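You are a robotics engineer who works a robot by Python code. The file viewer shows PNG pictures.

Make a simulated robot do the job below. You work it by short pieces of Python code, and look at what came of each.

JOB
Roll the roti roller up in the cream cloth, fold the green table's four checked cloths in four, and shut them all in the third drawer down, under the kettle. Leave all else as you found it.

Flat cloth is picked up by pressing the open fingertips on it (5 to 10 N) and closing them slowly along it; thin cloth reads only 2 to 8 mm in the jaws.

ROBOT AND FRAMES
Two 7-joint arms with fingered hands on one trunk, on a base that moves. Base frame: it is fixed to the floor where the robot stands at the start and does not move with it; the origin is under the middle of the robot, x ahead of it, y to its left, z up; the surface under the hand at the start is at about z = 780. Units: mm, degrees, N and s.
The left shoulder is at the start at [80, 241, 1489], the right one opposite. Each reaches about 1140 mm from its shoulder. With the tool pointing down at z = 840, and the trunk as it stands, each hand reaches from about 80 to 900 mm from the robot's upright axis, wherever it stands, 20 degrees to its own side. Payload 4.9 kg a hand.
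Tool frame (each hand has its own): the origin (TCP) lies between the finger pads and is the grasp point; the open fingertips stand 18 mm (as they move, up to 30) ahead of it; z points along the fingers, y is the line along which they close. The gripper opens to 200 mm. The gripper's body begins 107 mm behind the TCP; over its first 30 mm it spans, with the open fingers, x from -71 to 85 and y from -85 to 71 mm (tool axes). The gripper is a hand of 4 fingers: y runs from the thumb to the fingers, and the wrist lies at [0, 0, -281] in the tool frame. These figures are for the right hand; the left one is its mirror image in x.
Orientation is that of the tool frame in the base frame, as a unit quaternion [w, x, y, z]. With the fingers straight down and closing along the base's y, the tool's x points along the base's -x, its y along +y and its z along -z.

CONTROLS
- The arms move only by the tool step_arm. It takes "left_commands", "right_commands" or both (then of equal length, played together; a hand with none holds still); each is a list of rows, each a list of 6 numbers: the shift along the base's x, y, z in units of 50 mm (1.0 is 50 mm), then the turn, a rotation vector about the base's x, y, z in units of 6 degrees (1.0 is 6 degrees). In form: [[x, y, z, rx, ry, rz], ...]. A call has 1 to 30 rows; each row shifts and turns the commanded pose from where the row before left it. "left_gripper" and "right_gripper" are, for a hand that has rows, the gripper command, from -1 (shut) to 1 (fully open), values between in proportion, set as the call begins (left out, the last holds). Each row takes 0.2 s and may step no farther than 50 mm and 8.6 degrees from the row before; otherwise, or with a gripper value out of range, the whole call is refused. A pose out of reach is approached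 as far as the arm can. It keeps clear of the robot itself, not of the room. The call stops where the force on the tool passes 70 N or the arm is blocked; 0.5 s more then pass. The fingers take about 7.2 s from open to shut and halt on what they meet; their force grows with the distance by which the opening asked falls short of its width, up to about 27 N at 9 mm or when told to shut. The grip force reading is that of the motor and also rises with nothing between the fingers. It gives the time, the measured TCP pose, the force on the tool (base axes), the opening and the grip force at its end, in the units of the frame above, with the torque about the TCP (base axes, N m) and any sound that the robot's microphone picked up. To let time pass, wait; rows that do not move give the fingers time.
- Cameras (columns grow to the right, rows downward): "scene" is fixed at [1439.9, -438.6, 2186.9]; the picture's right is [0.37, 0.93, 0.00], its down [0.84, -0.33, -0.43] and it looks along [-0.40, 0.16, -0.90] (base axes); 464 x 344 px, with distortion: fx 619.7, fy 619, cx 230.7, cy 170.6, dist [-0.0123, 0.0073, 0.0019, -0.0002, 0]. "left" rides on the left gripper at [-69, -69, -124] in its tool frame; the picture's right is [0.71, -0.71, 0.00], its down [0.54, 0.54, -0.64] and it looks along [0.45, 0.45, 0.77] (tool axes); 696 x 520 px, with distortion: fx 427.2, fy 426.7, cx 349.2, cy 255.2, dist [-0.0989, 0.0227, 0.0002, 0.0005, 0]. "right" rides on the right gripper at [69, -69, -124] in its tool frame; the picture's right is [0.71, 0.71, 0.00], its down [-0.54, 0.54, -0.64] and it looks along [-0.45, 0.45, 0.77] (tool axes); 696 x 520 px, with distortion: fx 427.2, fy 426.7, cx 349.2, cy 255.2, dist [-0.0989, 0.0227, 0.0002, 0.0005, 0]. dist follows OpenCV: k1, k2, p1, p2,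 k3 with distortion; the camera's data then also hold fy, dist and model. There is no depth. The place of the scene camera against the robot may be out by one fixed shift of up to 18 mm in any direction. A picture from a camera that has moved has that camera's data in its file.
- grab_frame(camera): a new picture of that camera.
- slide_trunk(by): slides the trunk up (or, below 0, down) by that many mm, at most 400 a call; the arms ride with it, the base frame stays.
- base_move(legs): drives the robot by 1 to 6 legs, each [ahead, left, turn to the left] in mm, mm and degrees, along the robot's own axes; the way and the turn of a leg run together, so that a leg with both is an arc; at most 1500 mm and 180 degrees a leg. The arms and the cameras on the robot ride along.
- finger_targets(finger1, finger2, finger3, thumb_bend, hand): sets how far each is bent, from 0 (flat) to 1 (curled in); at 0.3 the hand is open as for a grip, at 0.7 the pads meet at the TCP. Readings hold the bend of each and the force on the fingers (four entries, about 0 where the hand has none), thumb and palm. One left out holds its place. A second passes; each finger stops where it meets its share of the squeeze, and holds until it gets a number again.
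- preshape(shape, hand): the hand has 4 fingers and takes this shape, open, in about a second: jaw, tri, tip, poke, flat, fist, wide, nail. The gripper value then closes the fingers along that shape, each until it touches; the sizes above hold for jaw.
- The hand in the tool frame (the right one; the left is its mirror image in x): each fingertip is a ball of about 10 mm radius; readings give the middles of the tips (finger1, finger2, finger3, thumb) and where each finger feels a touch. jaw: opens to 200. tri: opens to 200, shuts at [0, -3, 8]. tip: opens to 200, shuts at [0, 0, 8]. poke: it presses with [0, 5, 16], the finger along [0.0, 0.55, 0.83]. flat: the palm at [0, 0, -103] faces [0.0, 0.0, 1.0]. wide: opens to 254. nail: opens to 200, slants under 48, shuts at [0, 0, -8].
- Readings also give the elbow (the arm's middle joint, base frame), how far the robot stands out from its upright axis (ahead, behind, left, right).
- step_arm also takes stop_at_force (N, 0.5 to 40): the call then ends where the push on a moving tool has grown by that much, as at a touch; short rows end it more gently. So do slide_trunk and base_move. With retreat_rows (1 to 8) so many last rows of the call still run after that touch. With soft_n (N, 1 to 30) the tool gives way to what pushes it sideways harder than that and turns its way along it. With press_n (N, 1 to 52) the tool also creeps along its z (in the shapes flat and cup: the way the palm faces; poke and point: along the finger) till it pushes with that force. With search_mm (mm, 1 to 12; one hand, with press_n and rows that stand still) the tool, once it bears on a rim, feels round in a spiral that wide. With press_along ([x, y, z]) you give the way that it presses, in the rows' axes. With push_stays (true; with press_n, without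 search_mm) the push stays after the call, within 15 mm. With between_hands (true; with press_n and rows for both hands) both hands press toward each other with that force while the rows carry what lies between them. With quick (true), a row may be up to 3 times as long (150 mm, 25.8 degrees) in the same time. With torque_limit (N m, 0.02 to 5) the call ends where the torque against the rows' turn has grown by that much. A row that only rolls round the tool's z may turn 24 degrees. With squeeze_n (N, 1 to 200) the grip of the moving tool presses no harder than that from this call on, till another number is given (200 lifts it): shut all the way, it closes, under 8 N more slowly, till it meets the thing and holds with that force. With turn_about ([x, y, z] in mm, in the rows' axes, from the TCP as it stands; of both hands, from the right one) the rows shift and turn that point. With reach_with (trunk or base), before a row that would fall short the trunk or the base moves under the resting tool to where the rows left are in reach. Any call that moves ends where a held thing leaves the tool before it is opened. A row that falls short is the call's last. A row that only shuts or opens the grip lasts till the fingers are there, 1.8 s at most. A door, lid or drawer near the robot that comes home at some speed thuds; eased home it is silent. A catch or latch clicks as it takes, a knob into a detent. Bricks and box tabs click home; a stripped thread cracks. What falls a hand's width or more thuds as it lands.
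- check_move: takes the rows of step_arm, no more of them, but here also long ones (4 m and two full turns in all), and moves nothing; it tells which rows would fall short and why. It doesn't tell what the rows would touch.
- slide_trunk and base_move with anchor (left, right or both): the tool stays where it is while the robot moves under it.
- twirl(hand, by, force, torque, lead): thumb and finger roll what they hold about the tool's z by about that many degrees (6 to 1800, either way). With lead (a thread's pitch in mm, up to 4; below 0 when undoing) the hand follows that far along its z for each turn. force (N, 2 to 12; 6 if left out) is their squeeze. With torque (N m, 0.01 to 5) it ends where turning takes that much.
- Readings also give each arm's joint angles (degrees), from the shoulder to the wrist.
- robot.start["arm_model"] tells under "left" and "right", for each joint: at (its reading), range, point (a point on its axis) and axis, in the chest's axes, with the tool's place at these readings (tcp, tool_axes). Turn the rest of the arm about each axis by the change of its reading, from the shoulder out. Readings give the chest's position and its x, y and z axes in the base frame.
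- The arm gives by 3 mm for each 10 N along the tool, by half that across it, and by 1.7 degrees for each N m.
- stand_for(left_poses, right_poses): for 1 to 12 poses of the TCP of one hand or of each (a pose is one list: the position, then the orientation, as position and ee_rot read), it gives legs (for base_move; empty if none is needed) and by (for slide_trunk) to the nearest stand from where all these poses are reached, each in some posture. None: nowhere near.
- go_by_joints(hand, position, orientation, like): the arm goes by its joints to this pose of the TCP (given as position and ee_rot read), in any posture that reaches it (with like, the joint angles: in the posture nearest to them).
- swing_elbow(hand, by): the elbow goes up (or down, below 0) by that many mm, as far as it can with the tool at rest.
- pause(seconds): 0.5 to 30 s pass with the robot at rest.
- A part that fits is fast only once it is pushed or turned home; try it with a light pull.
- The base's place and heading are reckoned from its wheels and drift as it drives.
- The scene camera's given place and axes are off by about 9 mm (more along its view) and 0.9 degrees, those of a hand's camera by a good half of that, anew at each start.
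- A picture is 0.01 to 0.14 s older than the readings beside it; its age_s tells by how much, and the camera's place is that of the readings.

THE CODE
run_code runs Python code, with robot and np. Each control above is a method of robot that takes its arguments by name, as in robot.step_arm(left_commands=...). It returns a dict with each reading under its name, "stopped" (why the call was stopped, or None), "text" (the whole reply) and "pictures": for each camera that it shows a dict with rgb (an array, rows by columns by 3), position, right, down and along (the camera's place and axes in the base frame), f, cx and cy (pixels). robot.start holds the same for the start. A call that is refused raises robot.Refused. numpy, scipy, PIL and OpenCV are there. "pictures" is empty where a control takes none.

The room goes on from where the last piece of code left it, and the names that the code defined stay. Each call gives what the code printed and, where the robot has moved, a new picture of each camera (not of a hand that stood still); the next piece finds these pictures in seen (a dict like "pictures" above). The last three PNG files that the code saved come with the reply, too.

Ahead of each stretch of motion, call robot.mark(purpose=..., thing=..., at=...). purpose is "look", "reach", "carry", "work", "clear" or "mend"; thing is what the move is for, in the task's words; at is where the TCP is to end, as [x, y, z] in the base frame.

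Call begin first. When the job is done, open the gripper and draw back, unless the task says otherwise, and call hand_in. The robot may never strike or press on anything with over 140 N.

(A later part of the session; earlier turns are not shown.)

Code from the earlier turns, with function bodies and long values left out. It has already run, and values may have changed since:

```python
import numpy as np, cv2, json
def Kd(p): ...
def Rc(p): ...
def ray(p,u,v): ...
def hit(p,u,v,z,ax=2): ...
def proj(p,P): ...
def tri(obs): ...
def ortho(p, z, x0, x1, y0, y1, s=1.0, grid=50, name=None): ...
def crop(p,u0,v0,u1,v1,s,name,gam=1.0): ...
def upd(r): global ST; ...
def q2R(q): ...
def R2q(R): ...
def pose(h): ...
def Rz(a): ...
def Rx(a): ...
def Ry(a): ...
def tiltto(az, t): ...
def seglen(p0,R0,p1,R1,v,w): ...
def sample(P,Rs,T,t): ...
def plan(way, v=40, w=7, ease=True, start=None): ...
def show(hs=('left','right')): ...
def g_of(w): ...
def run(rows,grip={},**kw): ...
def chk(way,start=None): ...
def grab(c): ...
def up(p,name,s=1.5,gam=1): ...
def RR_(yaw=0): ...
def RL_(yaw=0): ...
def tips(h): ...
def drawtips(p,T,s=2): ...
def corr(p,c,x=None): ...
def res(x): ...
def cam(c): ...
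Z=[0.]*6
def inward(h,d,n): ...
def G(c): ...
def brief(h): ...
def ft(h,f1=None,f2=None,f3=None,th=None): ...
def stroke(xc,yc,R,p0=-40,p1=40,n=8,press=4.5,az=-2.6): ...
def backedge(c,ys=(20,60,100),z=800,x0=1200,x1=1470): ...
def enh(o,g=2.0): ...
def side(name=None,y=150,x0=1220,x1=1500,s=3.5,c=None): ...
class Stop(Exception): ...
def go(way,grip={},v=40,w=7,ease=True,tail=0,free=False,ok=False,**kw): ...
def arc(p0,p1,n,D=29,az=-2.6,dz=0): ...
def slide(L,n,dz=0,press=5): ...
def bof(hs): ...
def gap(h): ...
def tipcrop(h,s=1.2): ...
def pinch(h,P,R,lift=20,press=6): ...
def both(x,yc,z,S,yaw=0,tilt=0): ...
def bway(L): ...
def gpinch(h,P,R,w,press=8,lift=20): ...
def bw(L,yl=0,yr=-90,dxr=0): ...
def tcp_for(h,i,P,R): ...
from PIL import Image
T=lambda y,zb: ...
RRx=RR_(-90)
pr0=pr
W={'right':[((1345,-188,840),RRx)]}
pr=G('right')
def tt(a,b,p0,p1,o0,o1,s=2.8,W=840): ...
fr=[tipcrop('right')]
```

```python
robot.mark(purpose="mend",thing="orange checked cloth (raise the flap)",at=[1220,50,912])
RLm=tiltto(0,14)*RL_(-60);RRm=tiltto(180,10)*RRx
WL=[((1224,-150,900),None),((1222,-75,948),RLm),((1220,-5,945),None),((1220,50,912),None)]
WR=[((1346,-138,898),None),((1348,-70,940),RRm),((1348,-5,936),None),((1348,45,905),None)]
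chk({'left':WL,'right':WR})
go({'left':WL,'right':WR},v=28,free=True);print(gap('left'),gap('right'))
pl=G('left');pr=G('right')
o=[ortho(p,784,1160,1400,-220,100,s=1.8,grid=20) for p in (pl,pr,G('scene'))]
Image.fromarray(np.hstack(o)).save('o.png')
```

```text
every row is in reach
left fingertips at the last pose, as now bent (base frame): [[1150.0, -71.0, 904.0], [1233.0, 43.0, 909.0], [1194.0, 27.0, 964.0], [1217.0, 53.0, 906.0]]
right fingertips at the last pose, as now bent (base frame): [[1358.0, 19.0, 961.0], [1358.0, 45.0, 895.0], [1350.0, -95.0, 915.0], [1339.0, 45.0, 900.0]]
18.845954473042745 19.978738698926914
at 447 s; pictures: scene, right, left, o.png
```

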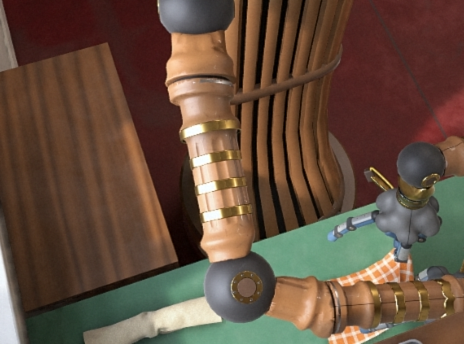

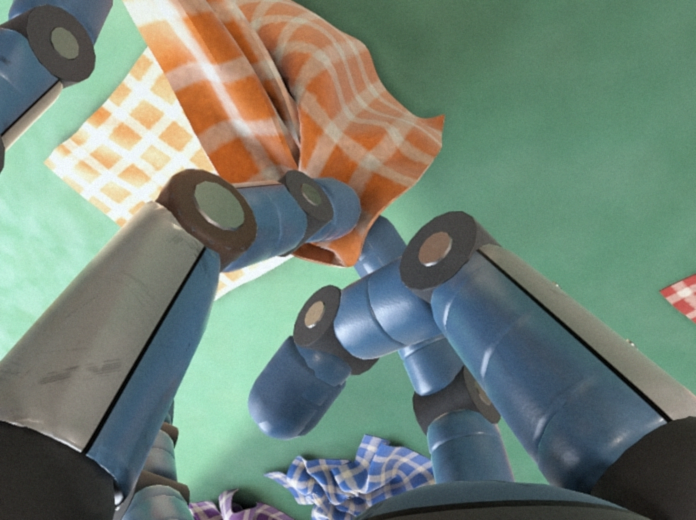

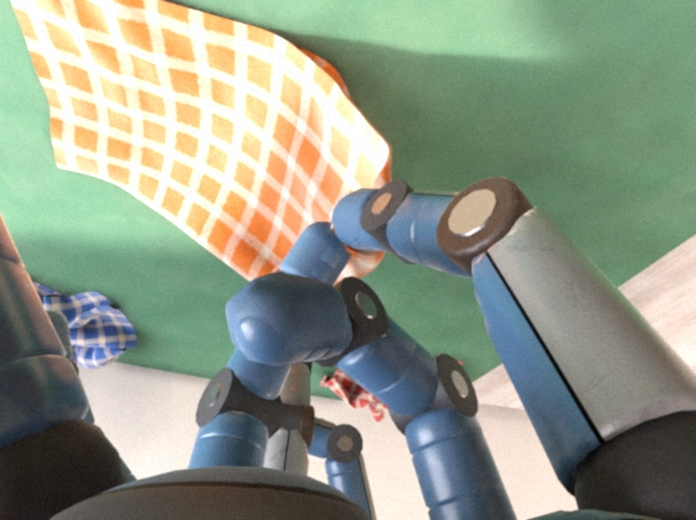

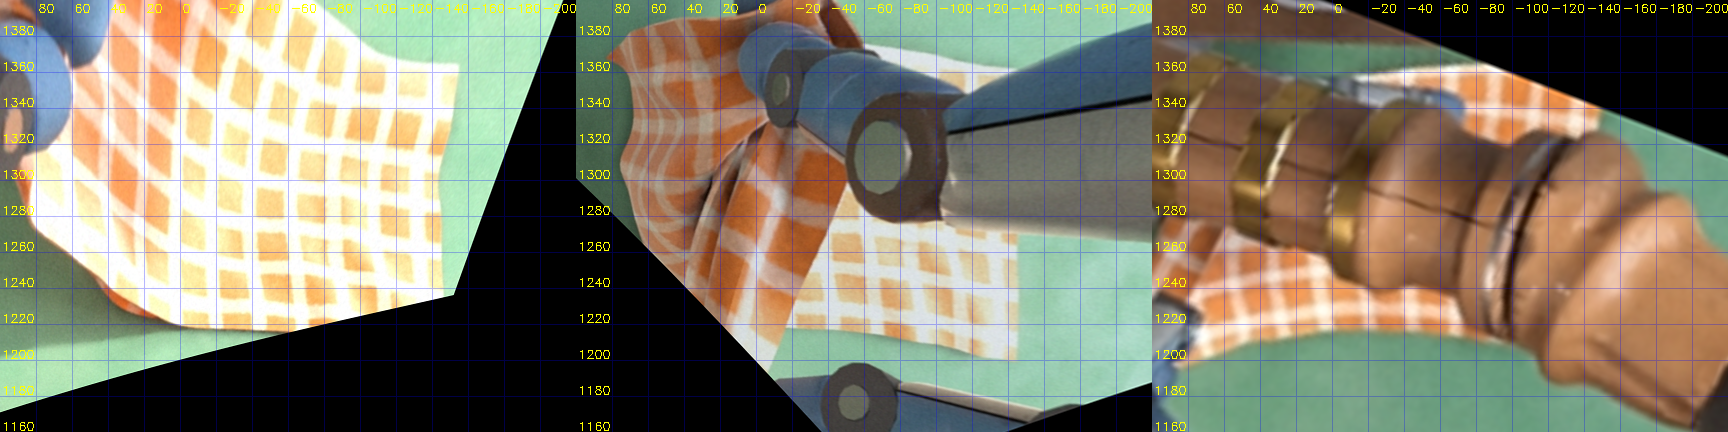

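```python
robot.mark(purpose="work",thing="orange checked cloth (second fold)",at=[1218,-128,815])
WL=[((1224,-5,912),None),((1222,-65,888),None),((1220,-105,850),None),((1218,-127,816),None)]
WR=[((1354,-5,906),None),((1356,-62,884),None),((1357,-100,850),None),((1357,-122,820),None)]
go({'left':WL,'right':WR},v=25,free=True);print(gap('left'),gap('right'))
pl=G('left');pr=G('right')
o=[ortho(p,788,1160,1400,-200,60,s=2.2,grid=20) for p in (pl,pr,G('scene'))]
Image.fromarray(np.hstack(o)).save('o.png')
```

```text
18.845954473042745 19.978738698926914
at 450 s; pictures: scene, right, left, o.png
```

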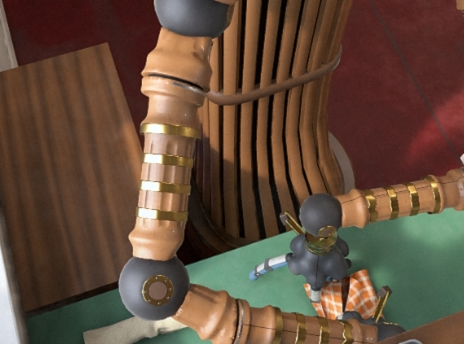

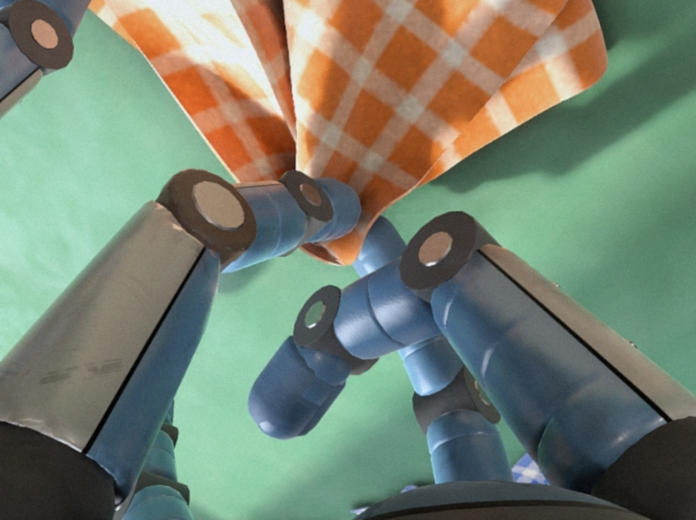

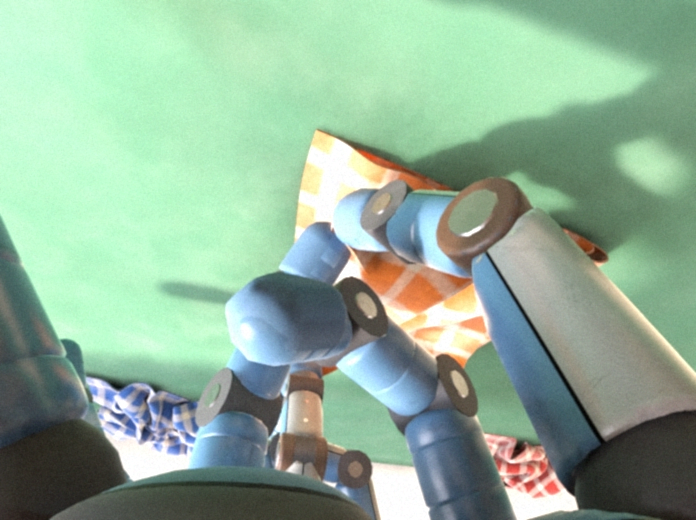

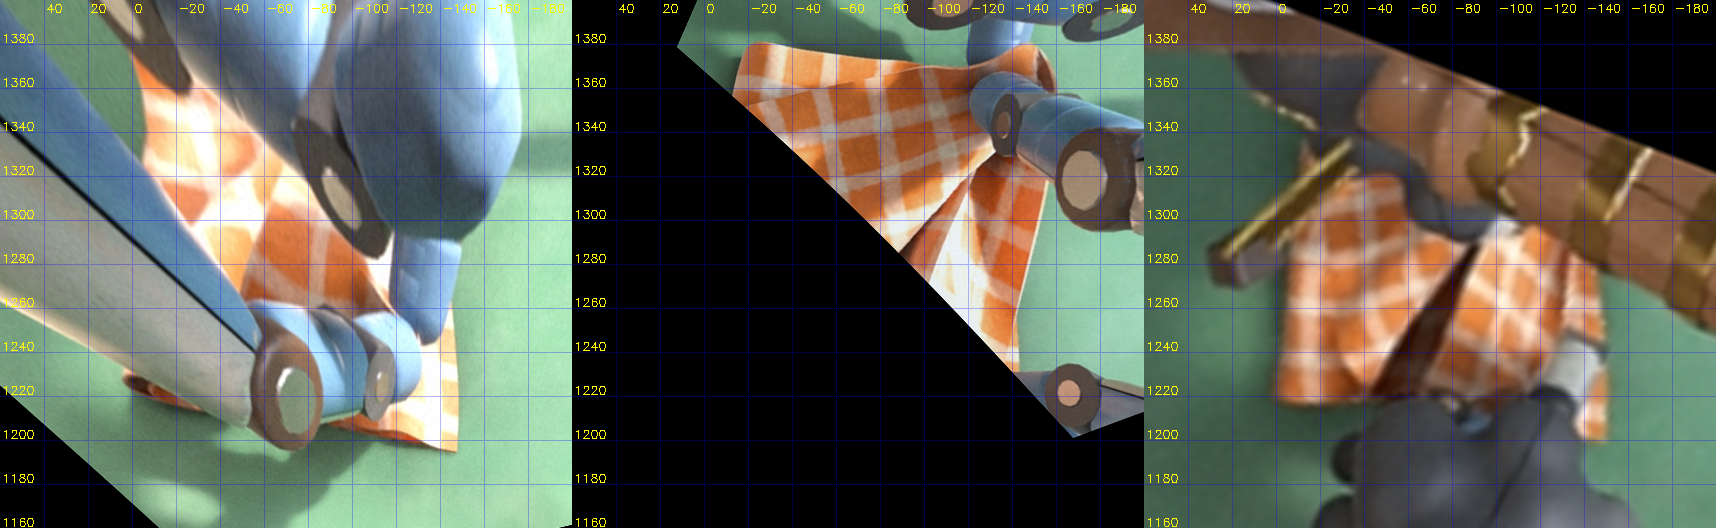

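```python
go({'left':[((1219,-136,803),tiltto(0,10)*RL_(-60))],'right':[((1358,-131,808),tiltto(180,14)*RRx)]},v=8,w=3,free=True)
print(np.round(tips('left'),1),np.round(tips('right'),1))
ft('left',None,.68,None,.60);fr=[tipcrop('left')]
robot.mark(purpose="clear",thing="orange checked cloth",at=[1215,-130,840])
go({'left':[((1217,-134,835),None)]},v=15,free=True);fr.append(tipcrop('left'))
ft('right',None,.62,None,.66);fr.append(tipcrop('right'))
Image.fromarray(np.hstack(fr)).save('o.png')
```

```text
[[1148.  -257.9  799.9]
 [1231.3 -143.3  798.1]
 [1196.5 -159.1  856.3]
 [1214.5 -133.3  797.4]] [[1372.5 -157.6  863.8]
 [1367.9 -131.7  797.5]
 [1361.5 -271.8  818.2]
 [1349.  -131.2  804. ]]
left 452.2 [1218.8, -136.2, 803.4] F [0.8, -1.3, 0.8] w 129.2 g 0.2 b [0.03, 0.68, 1.0, 0.6] tips [[-140.3, -9.3], [14.2, 7.8], [-25.8, -56.1], [-32.3, 6.5]] 
right 454.9 [1358.6, -131.5, 808.6] F [-0.1, 1.3, -0.3] w 55.4 g 0.0 b [1.0, 0.62, 0.02, 0.67] tips [[-26.4, -56.9], [29.2, 8.6], [-140.5, -9.8], [-16.6, 5.6]]
at 455 s; pictures: scene, right, left, o.png
```

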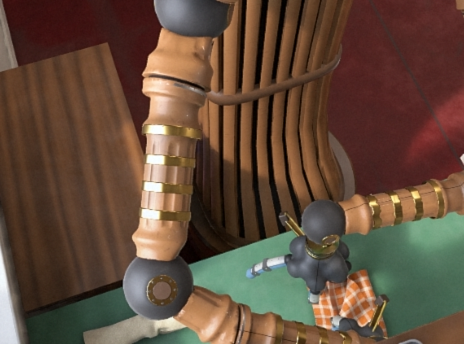

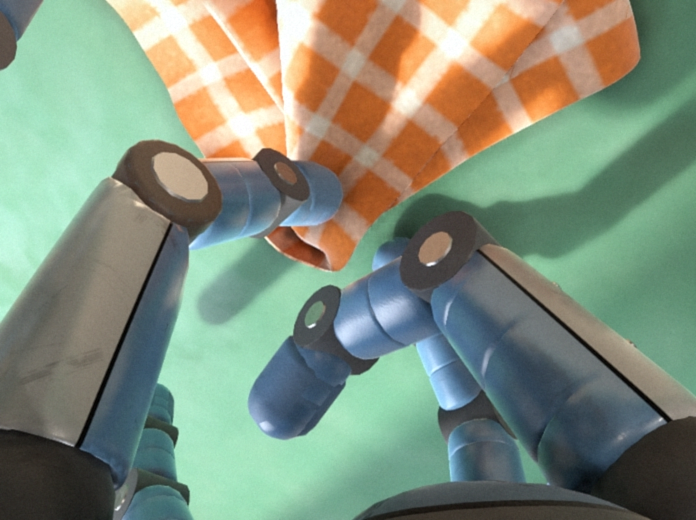

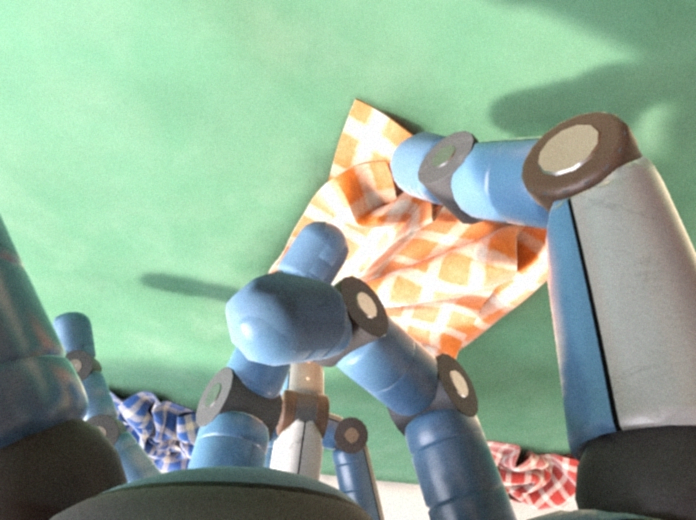

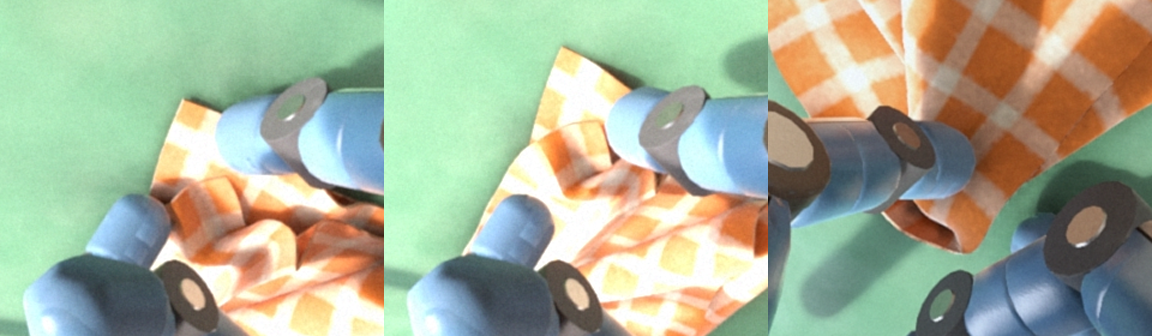

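```python
robot.mark(purpose="reach",thing="orange checked cloth (outer corner)",at=[1375,-60,880])
go({'right':[((1362,-128,840),None),((1385,-50,885),tiltto(180,6)*RRx)]},v=22,free=True)
pl=G('left');pr=G('right')
o=[ortho(p,790,1160,1420,-200,60,s=2.2,grid=20) for p in (pl,pr,G('scene'))]
Image.fromarray(np.hstack(o)).save('o.png')
```

```text
at 457 s; pictures: scene, right, o.png
```

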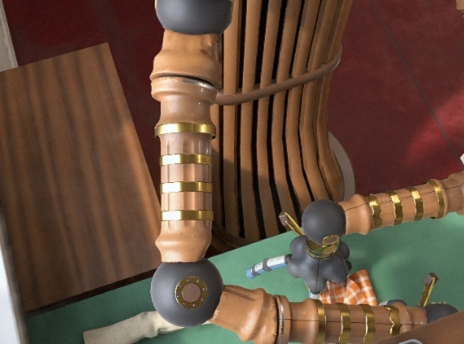

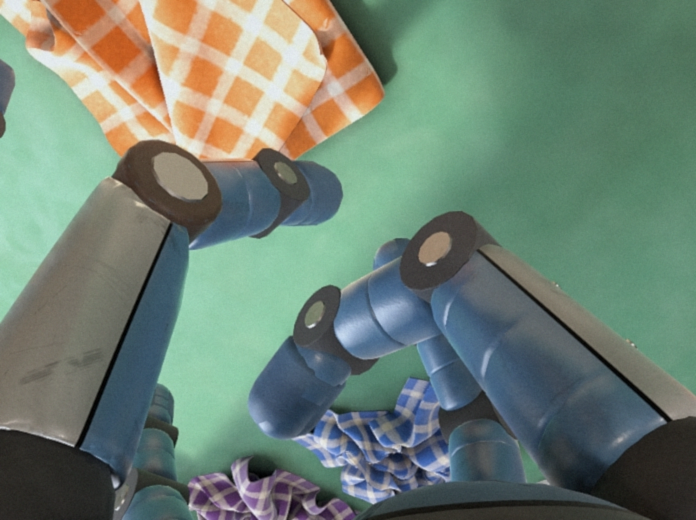

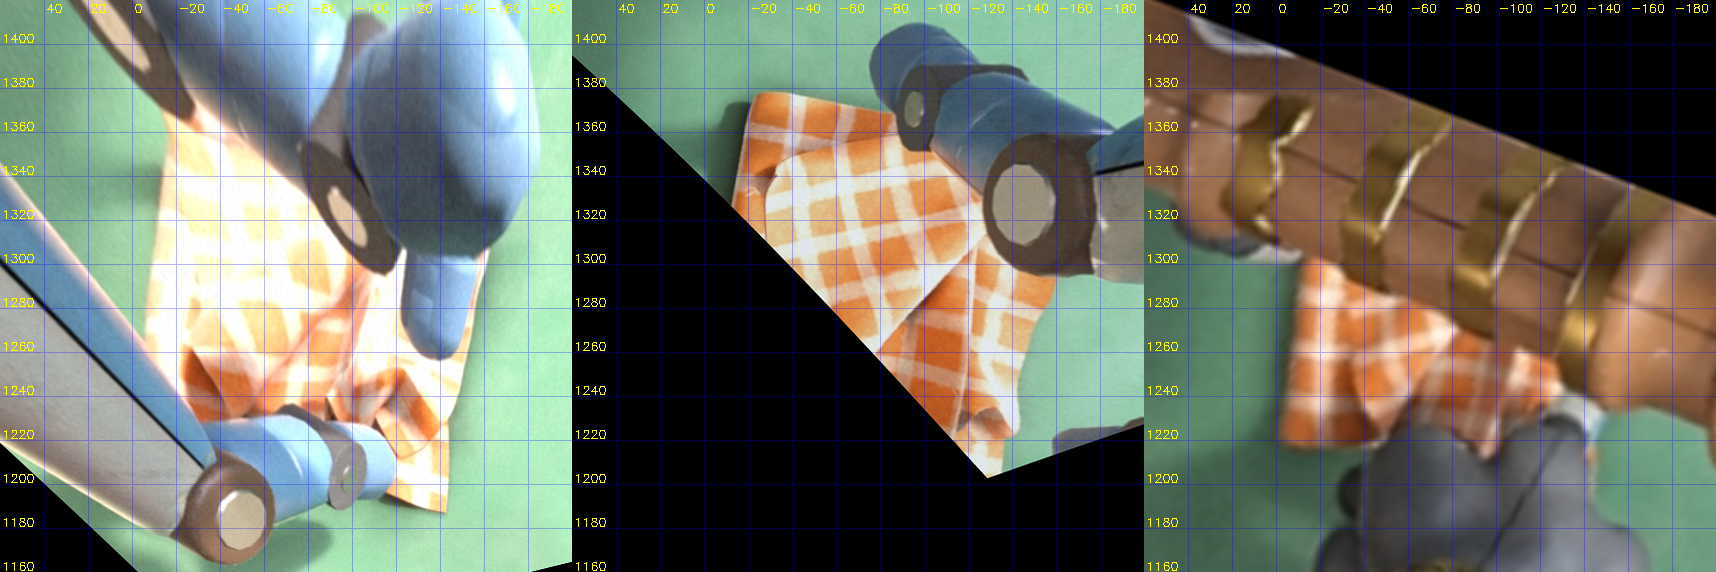

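```python
pr0=pr
W={'left':[((1235,-70,880),RL_(-30)),((1255,10,890),RL_(0))],'right':[((1430,-110,900),None),((1470,-190,900),tiltto(180,0)*RRx)]}
chk(W)
go(W,v=30,free=True)
pl=G('left')
Image.fromarray(np.hstack([cv2.resize(pr0['rgb'][0:200,200:420],None,fx=4,fy=4,interpolation=cv2.INTER_CUBIC)])).save('c.png')
o=[ortho(p,795,1160,1420,-200,60,s=2.6,grid=20) for p in (pl,G('scene'))]
Image.fromarray(np.hstack(o)).save('o.png')
```

```text
every row is in reach
left fingertips at the last pose, as now bent (base frame): [[1115.0, 10.0, 899.0], [1255.0, -4.0, 882.0], [1229.0, 10.0, 947.0], [1255.0, 45.0, 882.0]]
right fingertips at the last pose, as now bent (base frame): [[1470.0, -216.0, 957.0], [1499.0, -190.0, 892.0], [1470.0, -330.0, 910.0], [1453.0, -190.0, 894.0]]
at 459 s; pictures: scene, right, left, c.png, o.png
```

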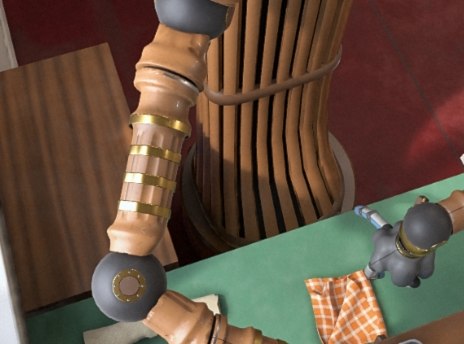

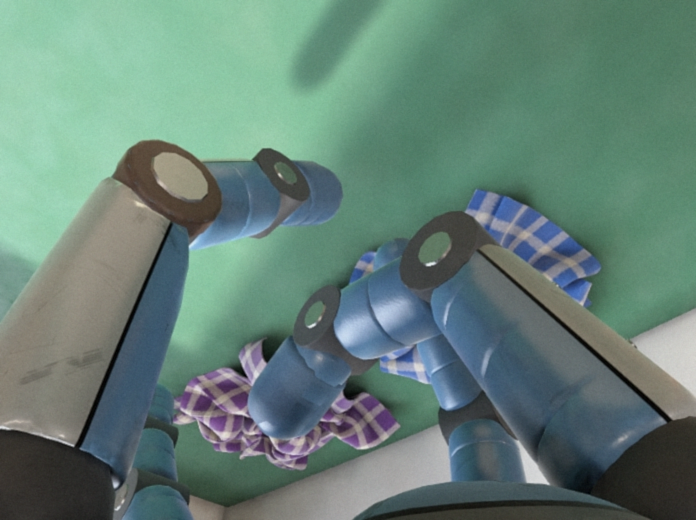

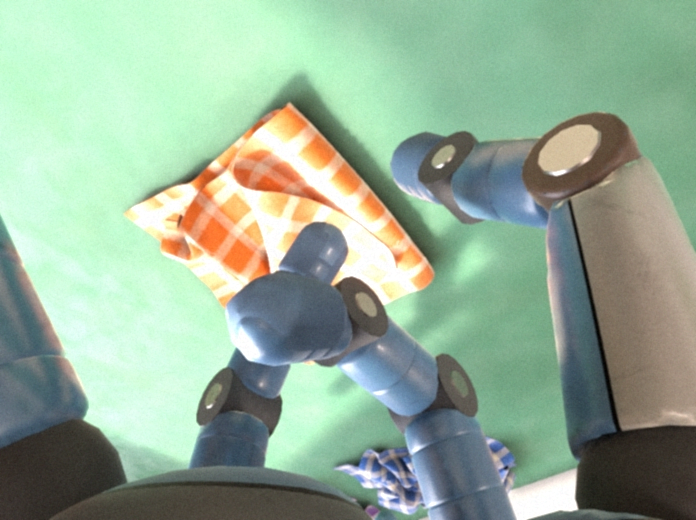

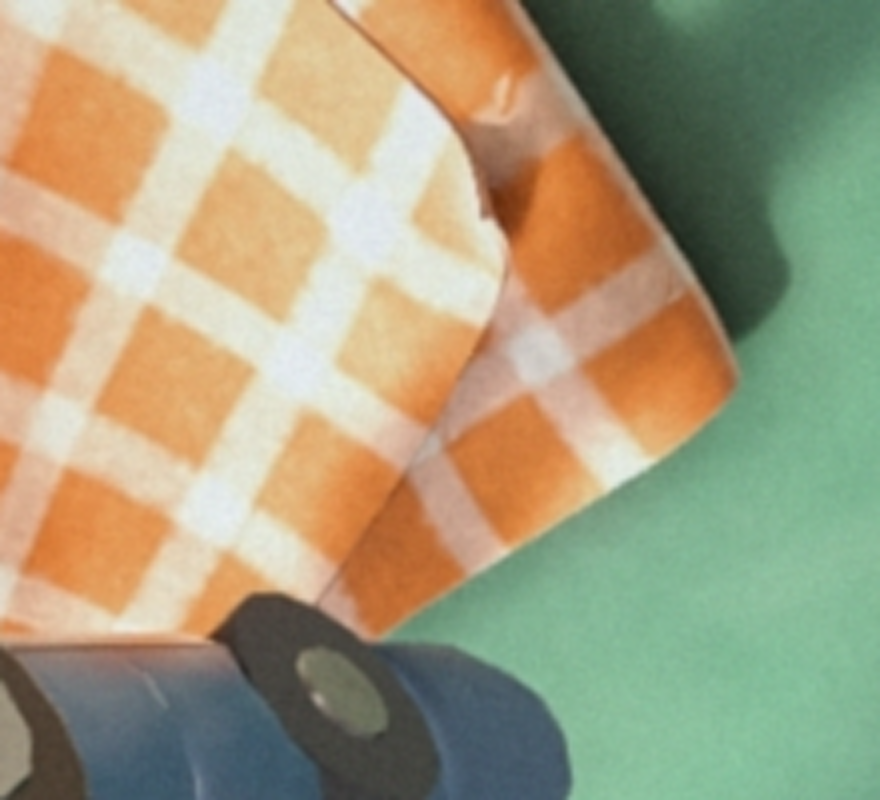

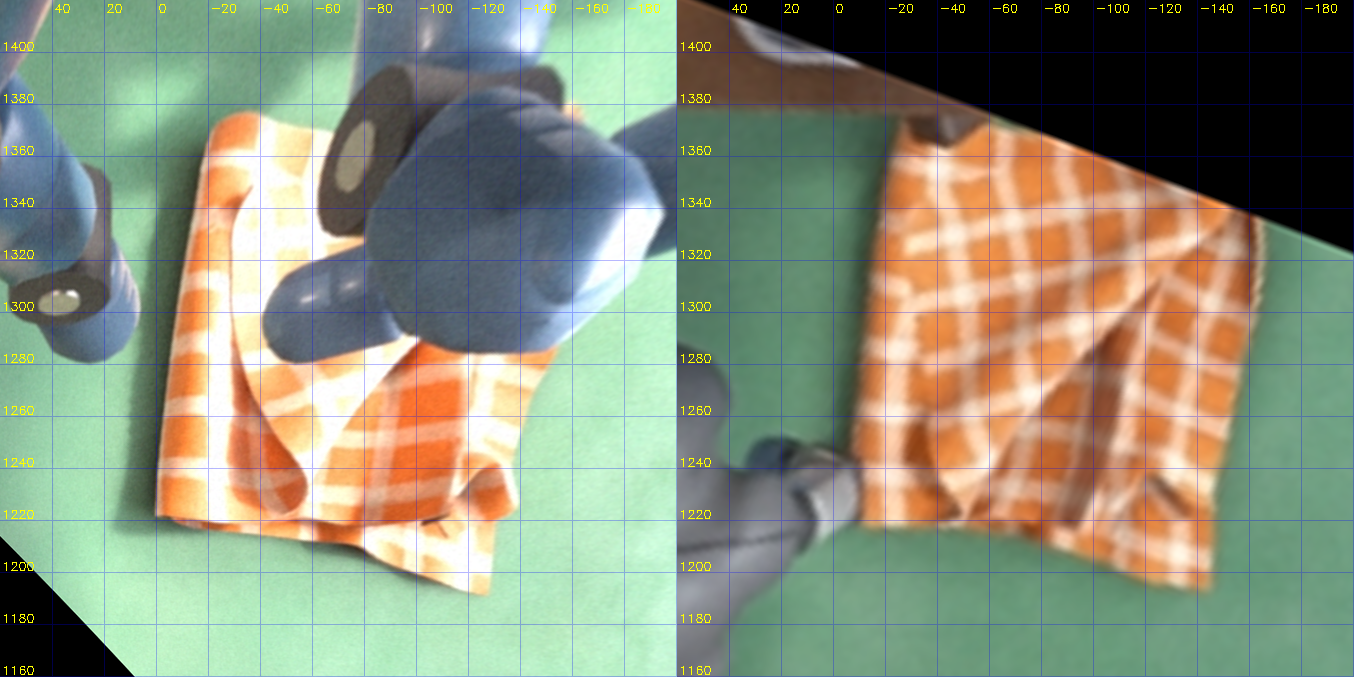

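```python
robot.mark(purpose="reach",thing="orange checked cloth (outer corner)",at=[1341,-76,806])
Ro=RL_(-8)
ft('left',None,None,None,.585)
Pp=tcp_for('left',3,[1336,-38,789],Ro);print(Pp)
go({'left':[(Pp+[-12,12,42],Ro),(Pp+[0,0,22],Ro)]},v=25,free=True)
pl1=G('left')
o=ortho(pl1,800,1220,1420,-160,40,s=3.5,grid=20)
Image.fromarray(o).save('o.png');print(np.round(tips('left'),1))
```

```text
left 459.8 [1255.1, 10.1, 889.8] F [0.3, -0.8, 0.3] w 131.8 g 0.0 b [0.03, 0.68, 1.0, 0.58] tips [[-140.3, -9.3], [14.2, 7.8], [-25.8, -56.1], [-39.7, 8.0]] 
[1341.4  -77.3  807. ]
[[1202.3  -95.8  838.6]
 [1342.5  -91.2  820.9]
 [1316.   -81.   885. ]
 [1336.1  -37.7  821. ]]
at 462 s; pictures: scene, left, o.png
```

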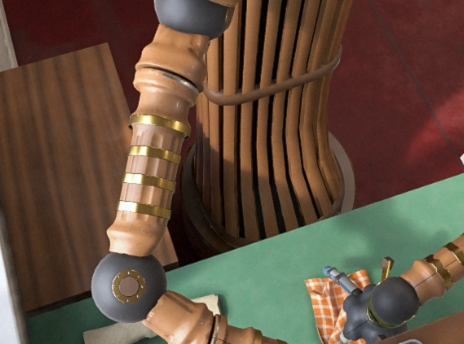

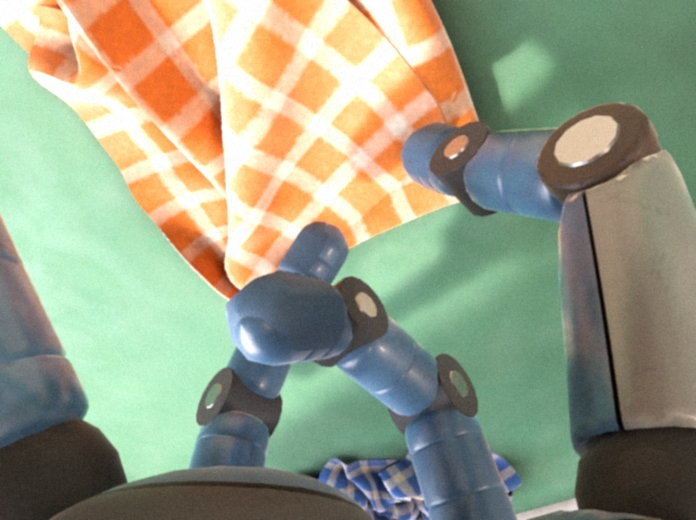

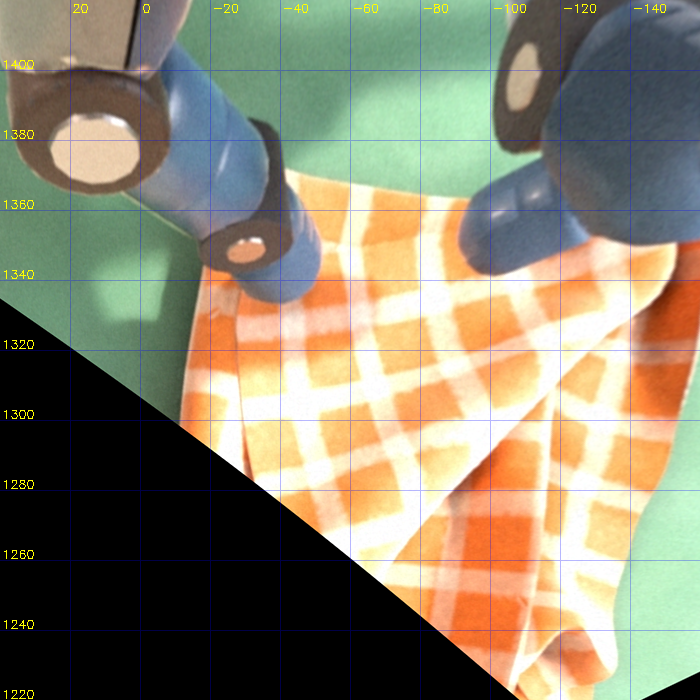

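```python
Pp=Pp+[3,1,0]
go({'left':[(Pp+[0,0,-2],Ro)]},v=10,free=True);brief('left');fr=[tipcrop('left')]
run({'left':[Z]*3},press_n=3);brief('left')
ft('left',None,.68,None,.68);fr.append(tipcrop('left'))
ft('left',None,.77,None,.77);fr.append(tipcrop('left'));print(gap('left'))
go({'left':[(Pp+[-6,-3,25],Rz(6)*Ro)]},v=12,free=True);fr.append(tipcrop('left'));print(gap('left'))
Image.fromarray(np.hstack(fr)).save('o.png')
```

```text
left 462.7 [1344.1, -76.1, 805.0] F [-0.3, 0.0, 0.1] w 131.8 g 0.0 b [0.03, 0.68, 1.0, 0.58] tips [[-140.3, -9.3], [14.2, 7.8], [-25.8, -56.1], [-39.7, 8.0]] 
left 463.6 [1344.4, -76.3, 803.8] F [-0.2, -0.9, 1.7] w 131.8 g 0.0 b [0.03, 0.68, 1.0, 0.58] tips [[-140.3, -9.3], [14.2, 7.8], [-25.8, -56.1], [-39.7, 8.0]] 
left 465.0 [1344.6, -76.1, 803.7] F [-0.6, -0.6, 0.5] w 126.7 g 0.0 b [0.03, 0.68, 1.0, 0.69] tips [[-140.3, -9.3], [14.2, 7.8], [-25.8, -56.1], [-14.7, 6.7]] 
left 466.0 [1344.5, -76.1, 803.7] F [-0.8, -1.0, 0.4] w 126.0 g 0.1 b [0.03, 0.69, 1.0, 0.7] tips [[-140.3, -9.3], [14.2, 7.8], [-25.8, -56.1], [-7.3, 5.1]] 
21.696773953747133
21.696773953747133
at 467 s; pictures: scene, left, o.png
```

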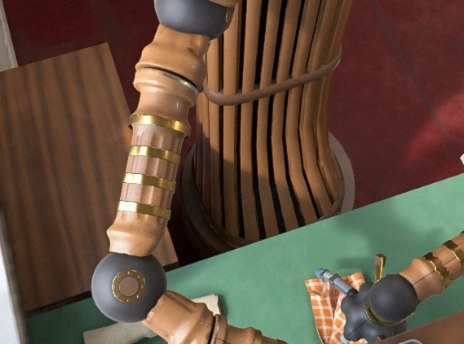

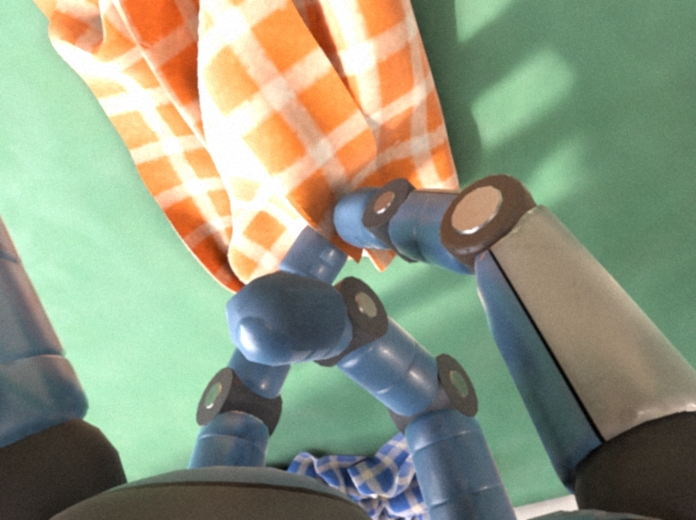

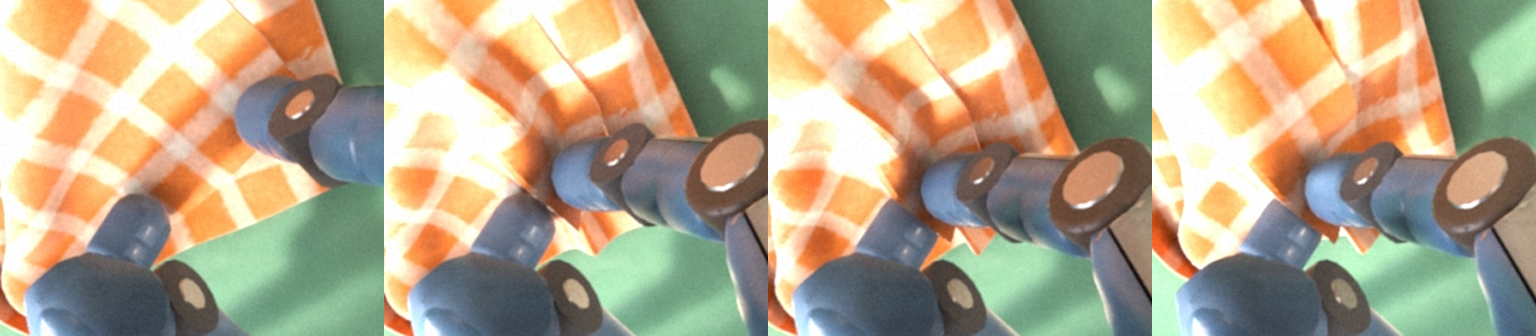

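```python
pl=G('left')
Image.fromarray(cv2.resize(pl['rgb'][60:330,170:520],None,fx=3.5,fy=3.5,interpolation=cv2.INTER_CUBIC)).save('c.png')
o=ortho(pl,795,1200,1420,-180,40,s=3.5,grid=20);Image.fromarray(o).save('o.png')
```

```text
at 467 s; pictures: c.png, o.png
```

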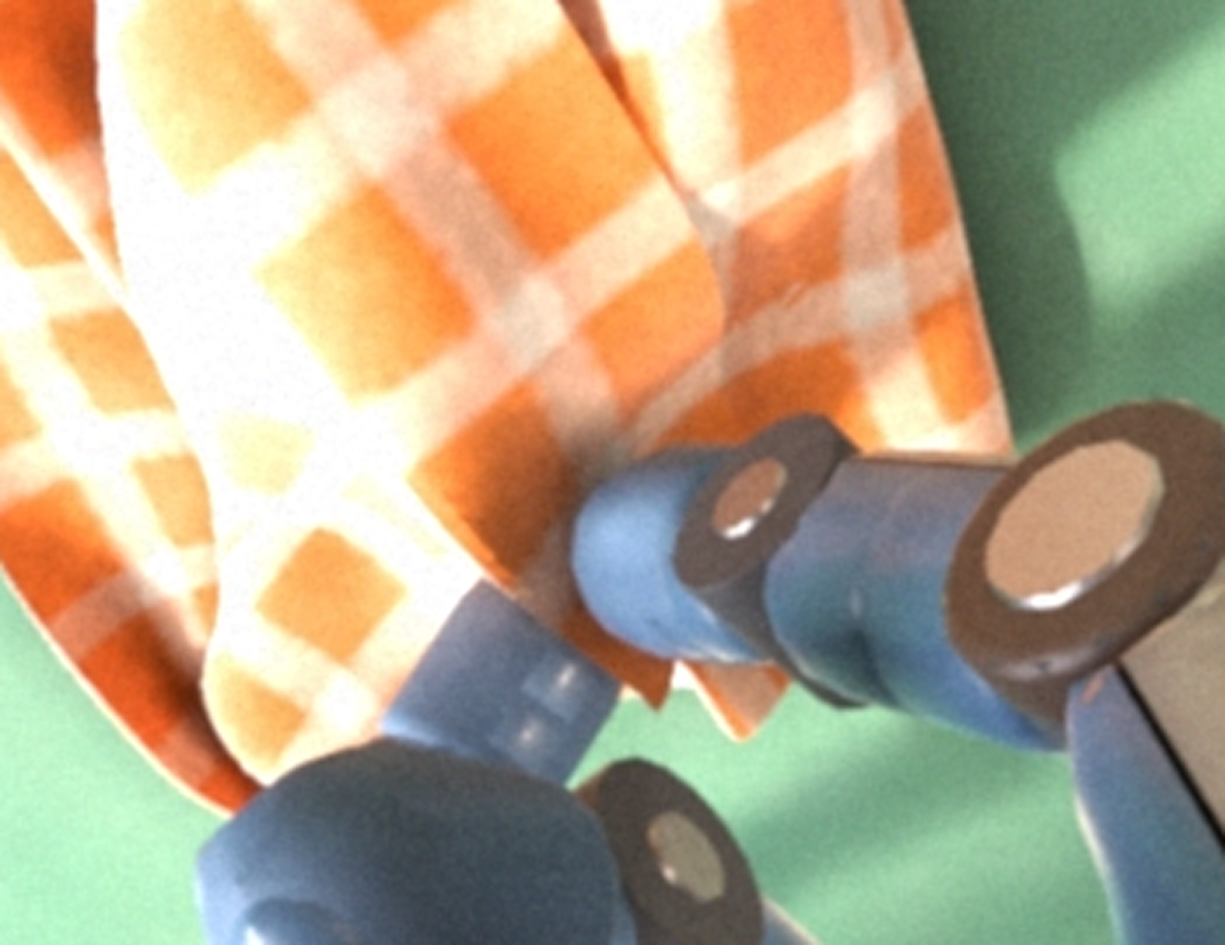

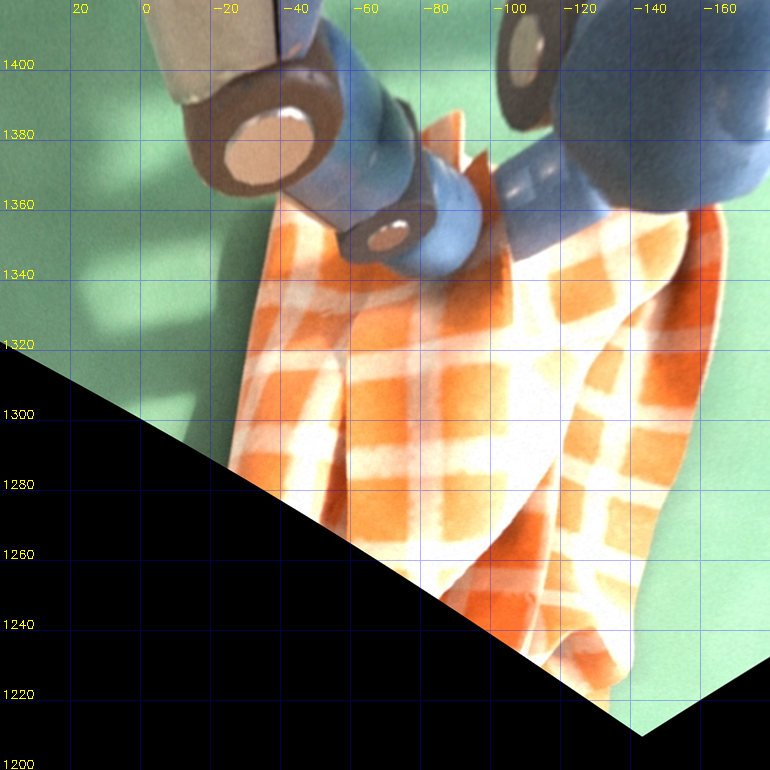

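```python
robot.mark(purpose="mend",thing="orange checked cloth (free the flap under the corner)",at=[1345,-76,804])
go({'left':[(Pp+[0,0,4],Ro)]},v=12,free=True)
ft('left',None,.68,None,.635);fr=[tipcrop('left',1.5)]
pl=G('left');o=ortho(pl,792,1240,1420,-160,20,s=3.5,grid=20)
Image.fromarray(o).save('o.png');print(np.round(tips('left'),1))
```

```text
left 469.7 [1344.8, -75.7, 810.3] F [0.5, -1.1, 1.0] w 128.2 g 0.0 b [0.03, 0.68, 1.0, 0.64] tips [[-140.3, -9.3], [14.2, 7.8], [-25.8, -56.1], [-24.4, 7.2]] 
[[1205.9  -95.5  819.3]
 [1346.1  -89.8  802.5]
 [1319.2  -79.6  866.3]
 [1341.1  -51.6  803.1]]
at 470 s; pictures: scene, left, o.png
```

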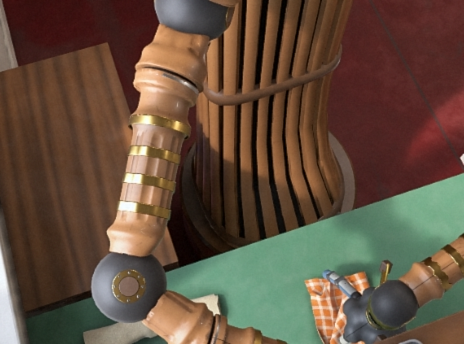

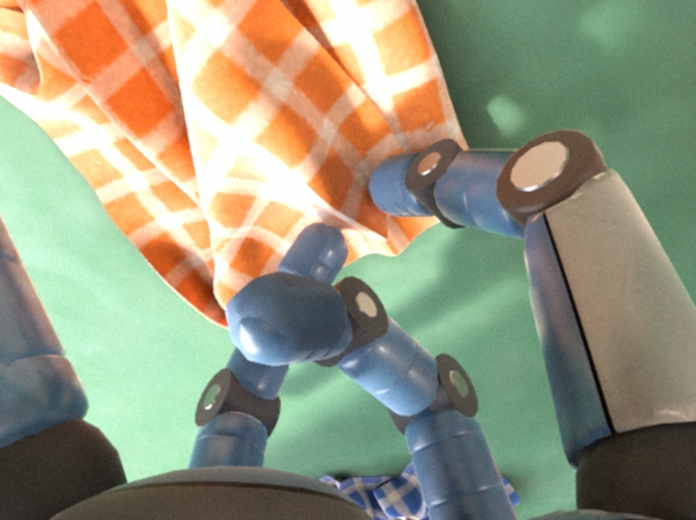

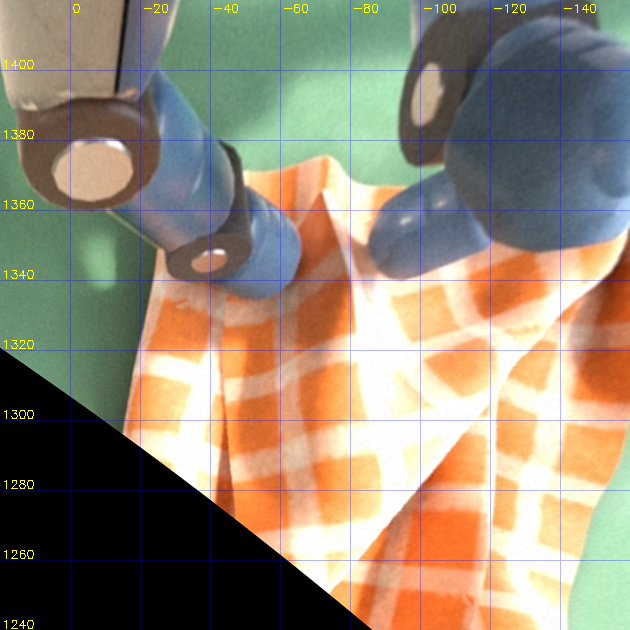

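```python
go({'left':[(Pp+[0,0,-1],Ro)]},v=10,free=True)
ft('left',None,.68,None,.595)
Rq=RL_(-97)
W={'left':[(Pp+[-3,5,25],Ro),((1300,-35,845),Rq)]}
chk(W);go(W,v=25,w=8.3,free=True)
ft('left',None,.585,None,.68)
pl=G('left');o=[ortho(p,797,1190,1400,-180,20,s=3.2,grid=20) for p in (pl,G('scene'))]
Image.fromarray(np.hstack(o)).save('o.png');print(np.round(tips('left'),1))
```

```text
left 471.5 [1344.2, -76.5, 806.2] F [-0.6, -1.1, 0.6] w 130.7 g 0.0 b [0.03, 0.68, 1.0, 0.59] tips [[-140.3, -9.3], [14.2, 7.8], [-25.8, -56.1], [-36.8, 8.1]] 
every row is in reach
left fingertips at the last pose, as now bent (base frame): [[1316.0, -174.0, 855.0], [1314.0, -33.0, 837.0], [1303.0, -61.0, 902.0], [1263.0, -39.0, 837.0]]
left 475.8 [1299.7, -35.0, 845.4] F [0.3, -1.8, -0.3] w 126.4 g 0.1 b [0.03, 0.6, 1.0, 0.69] tips [[-140.3, -9.3], [35.5, 7.9], [-25.8, -56.1], [-13.3, 6.7]] 
[[1315.9 -174.4  854.3]
 [1334.9  -30.5  837.4]
 [1303.   -60.8  901.4]
 [1286.5  -37.   838.7]]
at 476 s; pictures: scene, left, o.png
```

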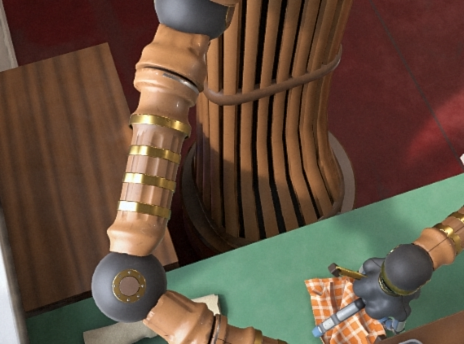

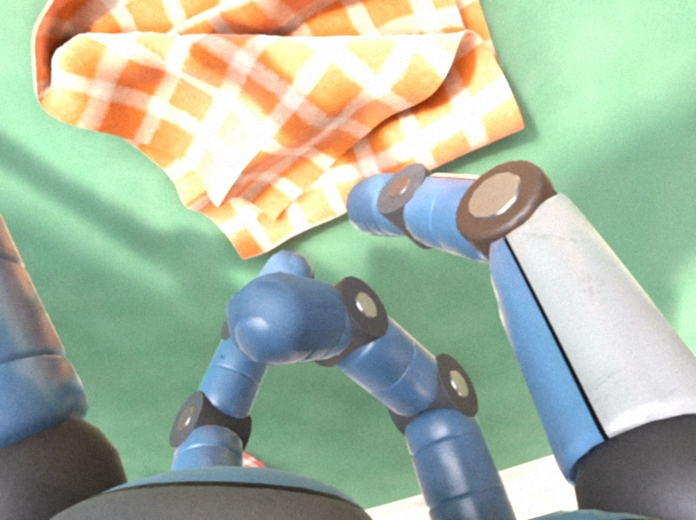

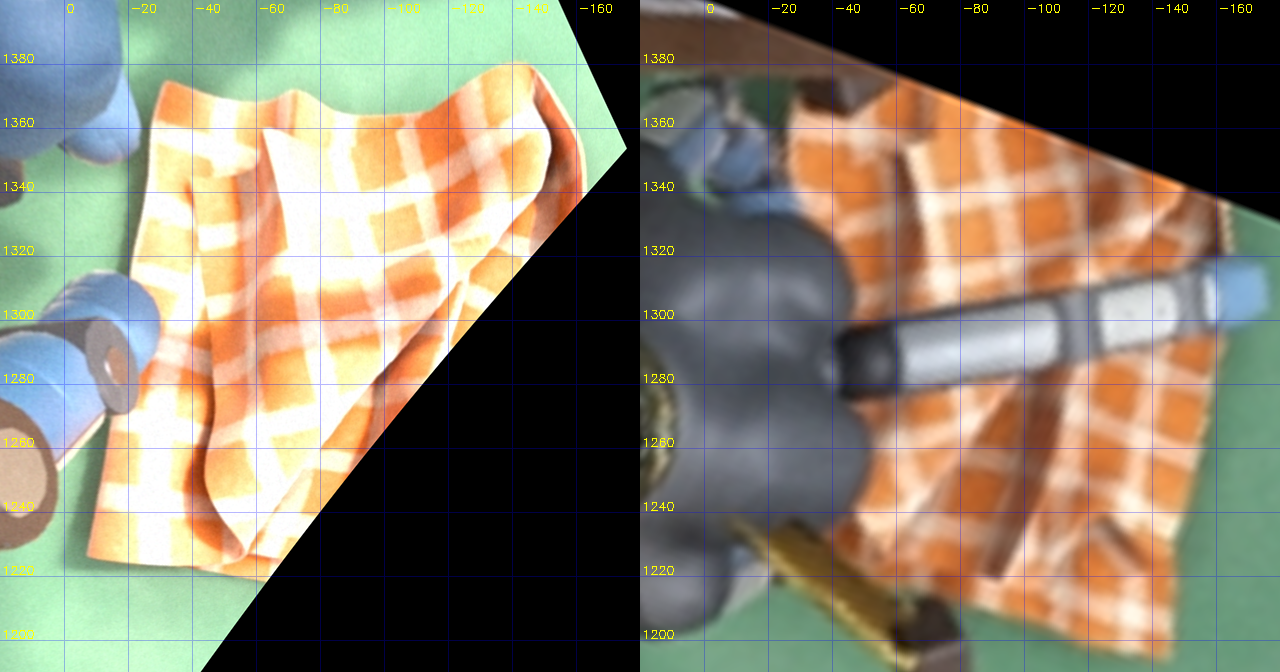

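```python
robot.mark(purpose="reach",thing="orange checked cloth (outer corner)",at=[1301,-50,805])
Rq=RL_(-95)
Pq=tcp_for('left',1,[1338,-46,787.5],Rq);print(Pq)
go({'left':[(Pq+[0,0,14],Rq),(Pq,None)]},v=12,free=True);brief('left');fr=[tipcrop('left')]
ft('left',None,.68,None,.68);fr.append(tipcrop('left'))
pl=G('left');o=ortho(pl,797,1190,1400,-180,20,s=3.2,grid=20);Image.fromarray(o).save('c.png')
Image.fromarray(np.hstack(fr)).save('o.png')
```

```text
[1302.7  -49.5  805.4]
left 477.2 [1302.3, -48.9, 804.7] F [0.6, -0.8, 0.1] w 126.4 g 0.1 b [0.03, 0.58, 1.0, 0.69] tips [[-140.3, -9.3], [40.0, 8.2], [-25.8, -56.1], [-11.9, 5.5]] 
left 478.5 [1302.9, -48.9, 805.7] F [0.8, -0.7, 1.3] w 126.4 g 0.0 b [0.03, 0.64, 1.0, 0.69] tips [[-140.3, -9.3], [21.8, 10.4], [-25.8, -56.1], [-11.9, 5.5]]
at 479 s; pictures: scene, left, c.png, o.png
```

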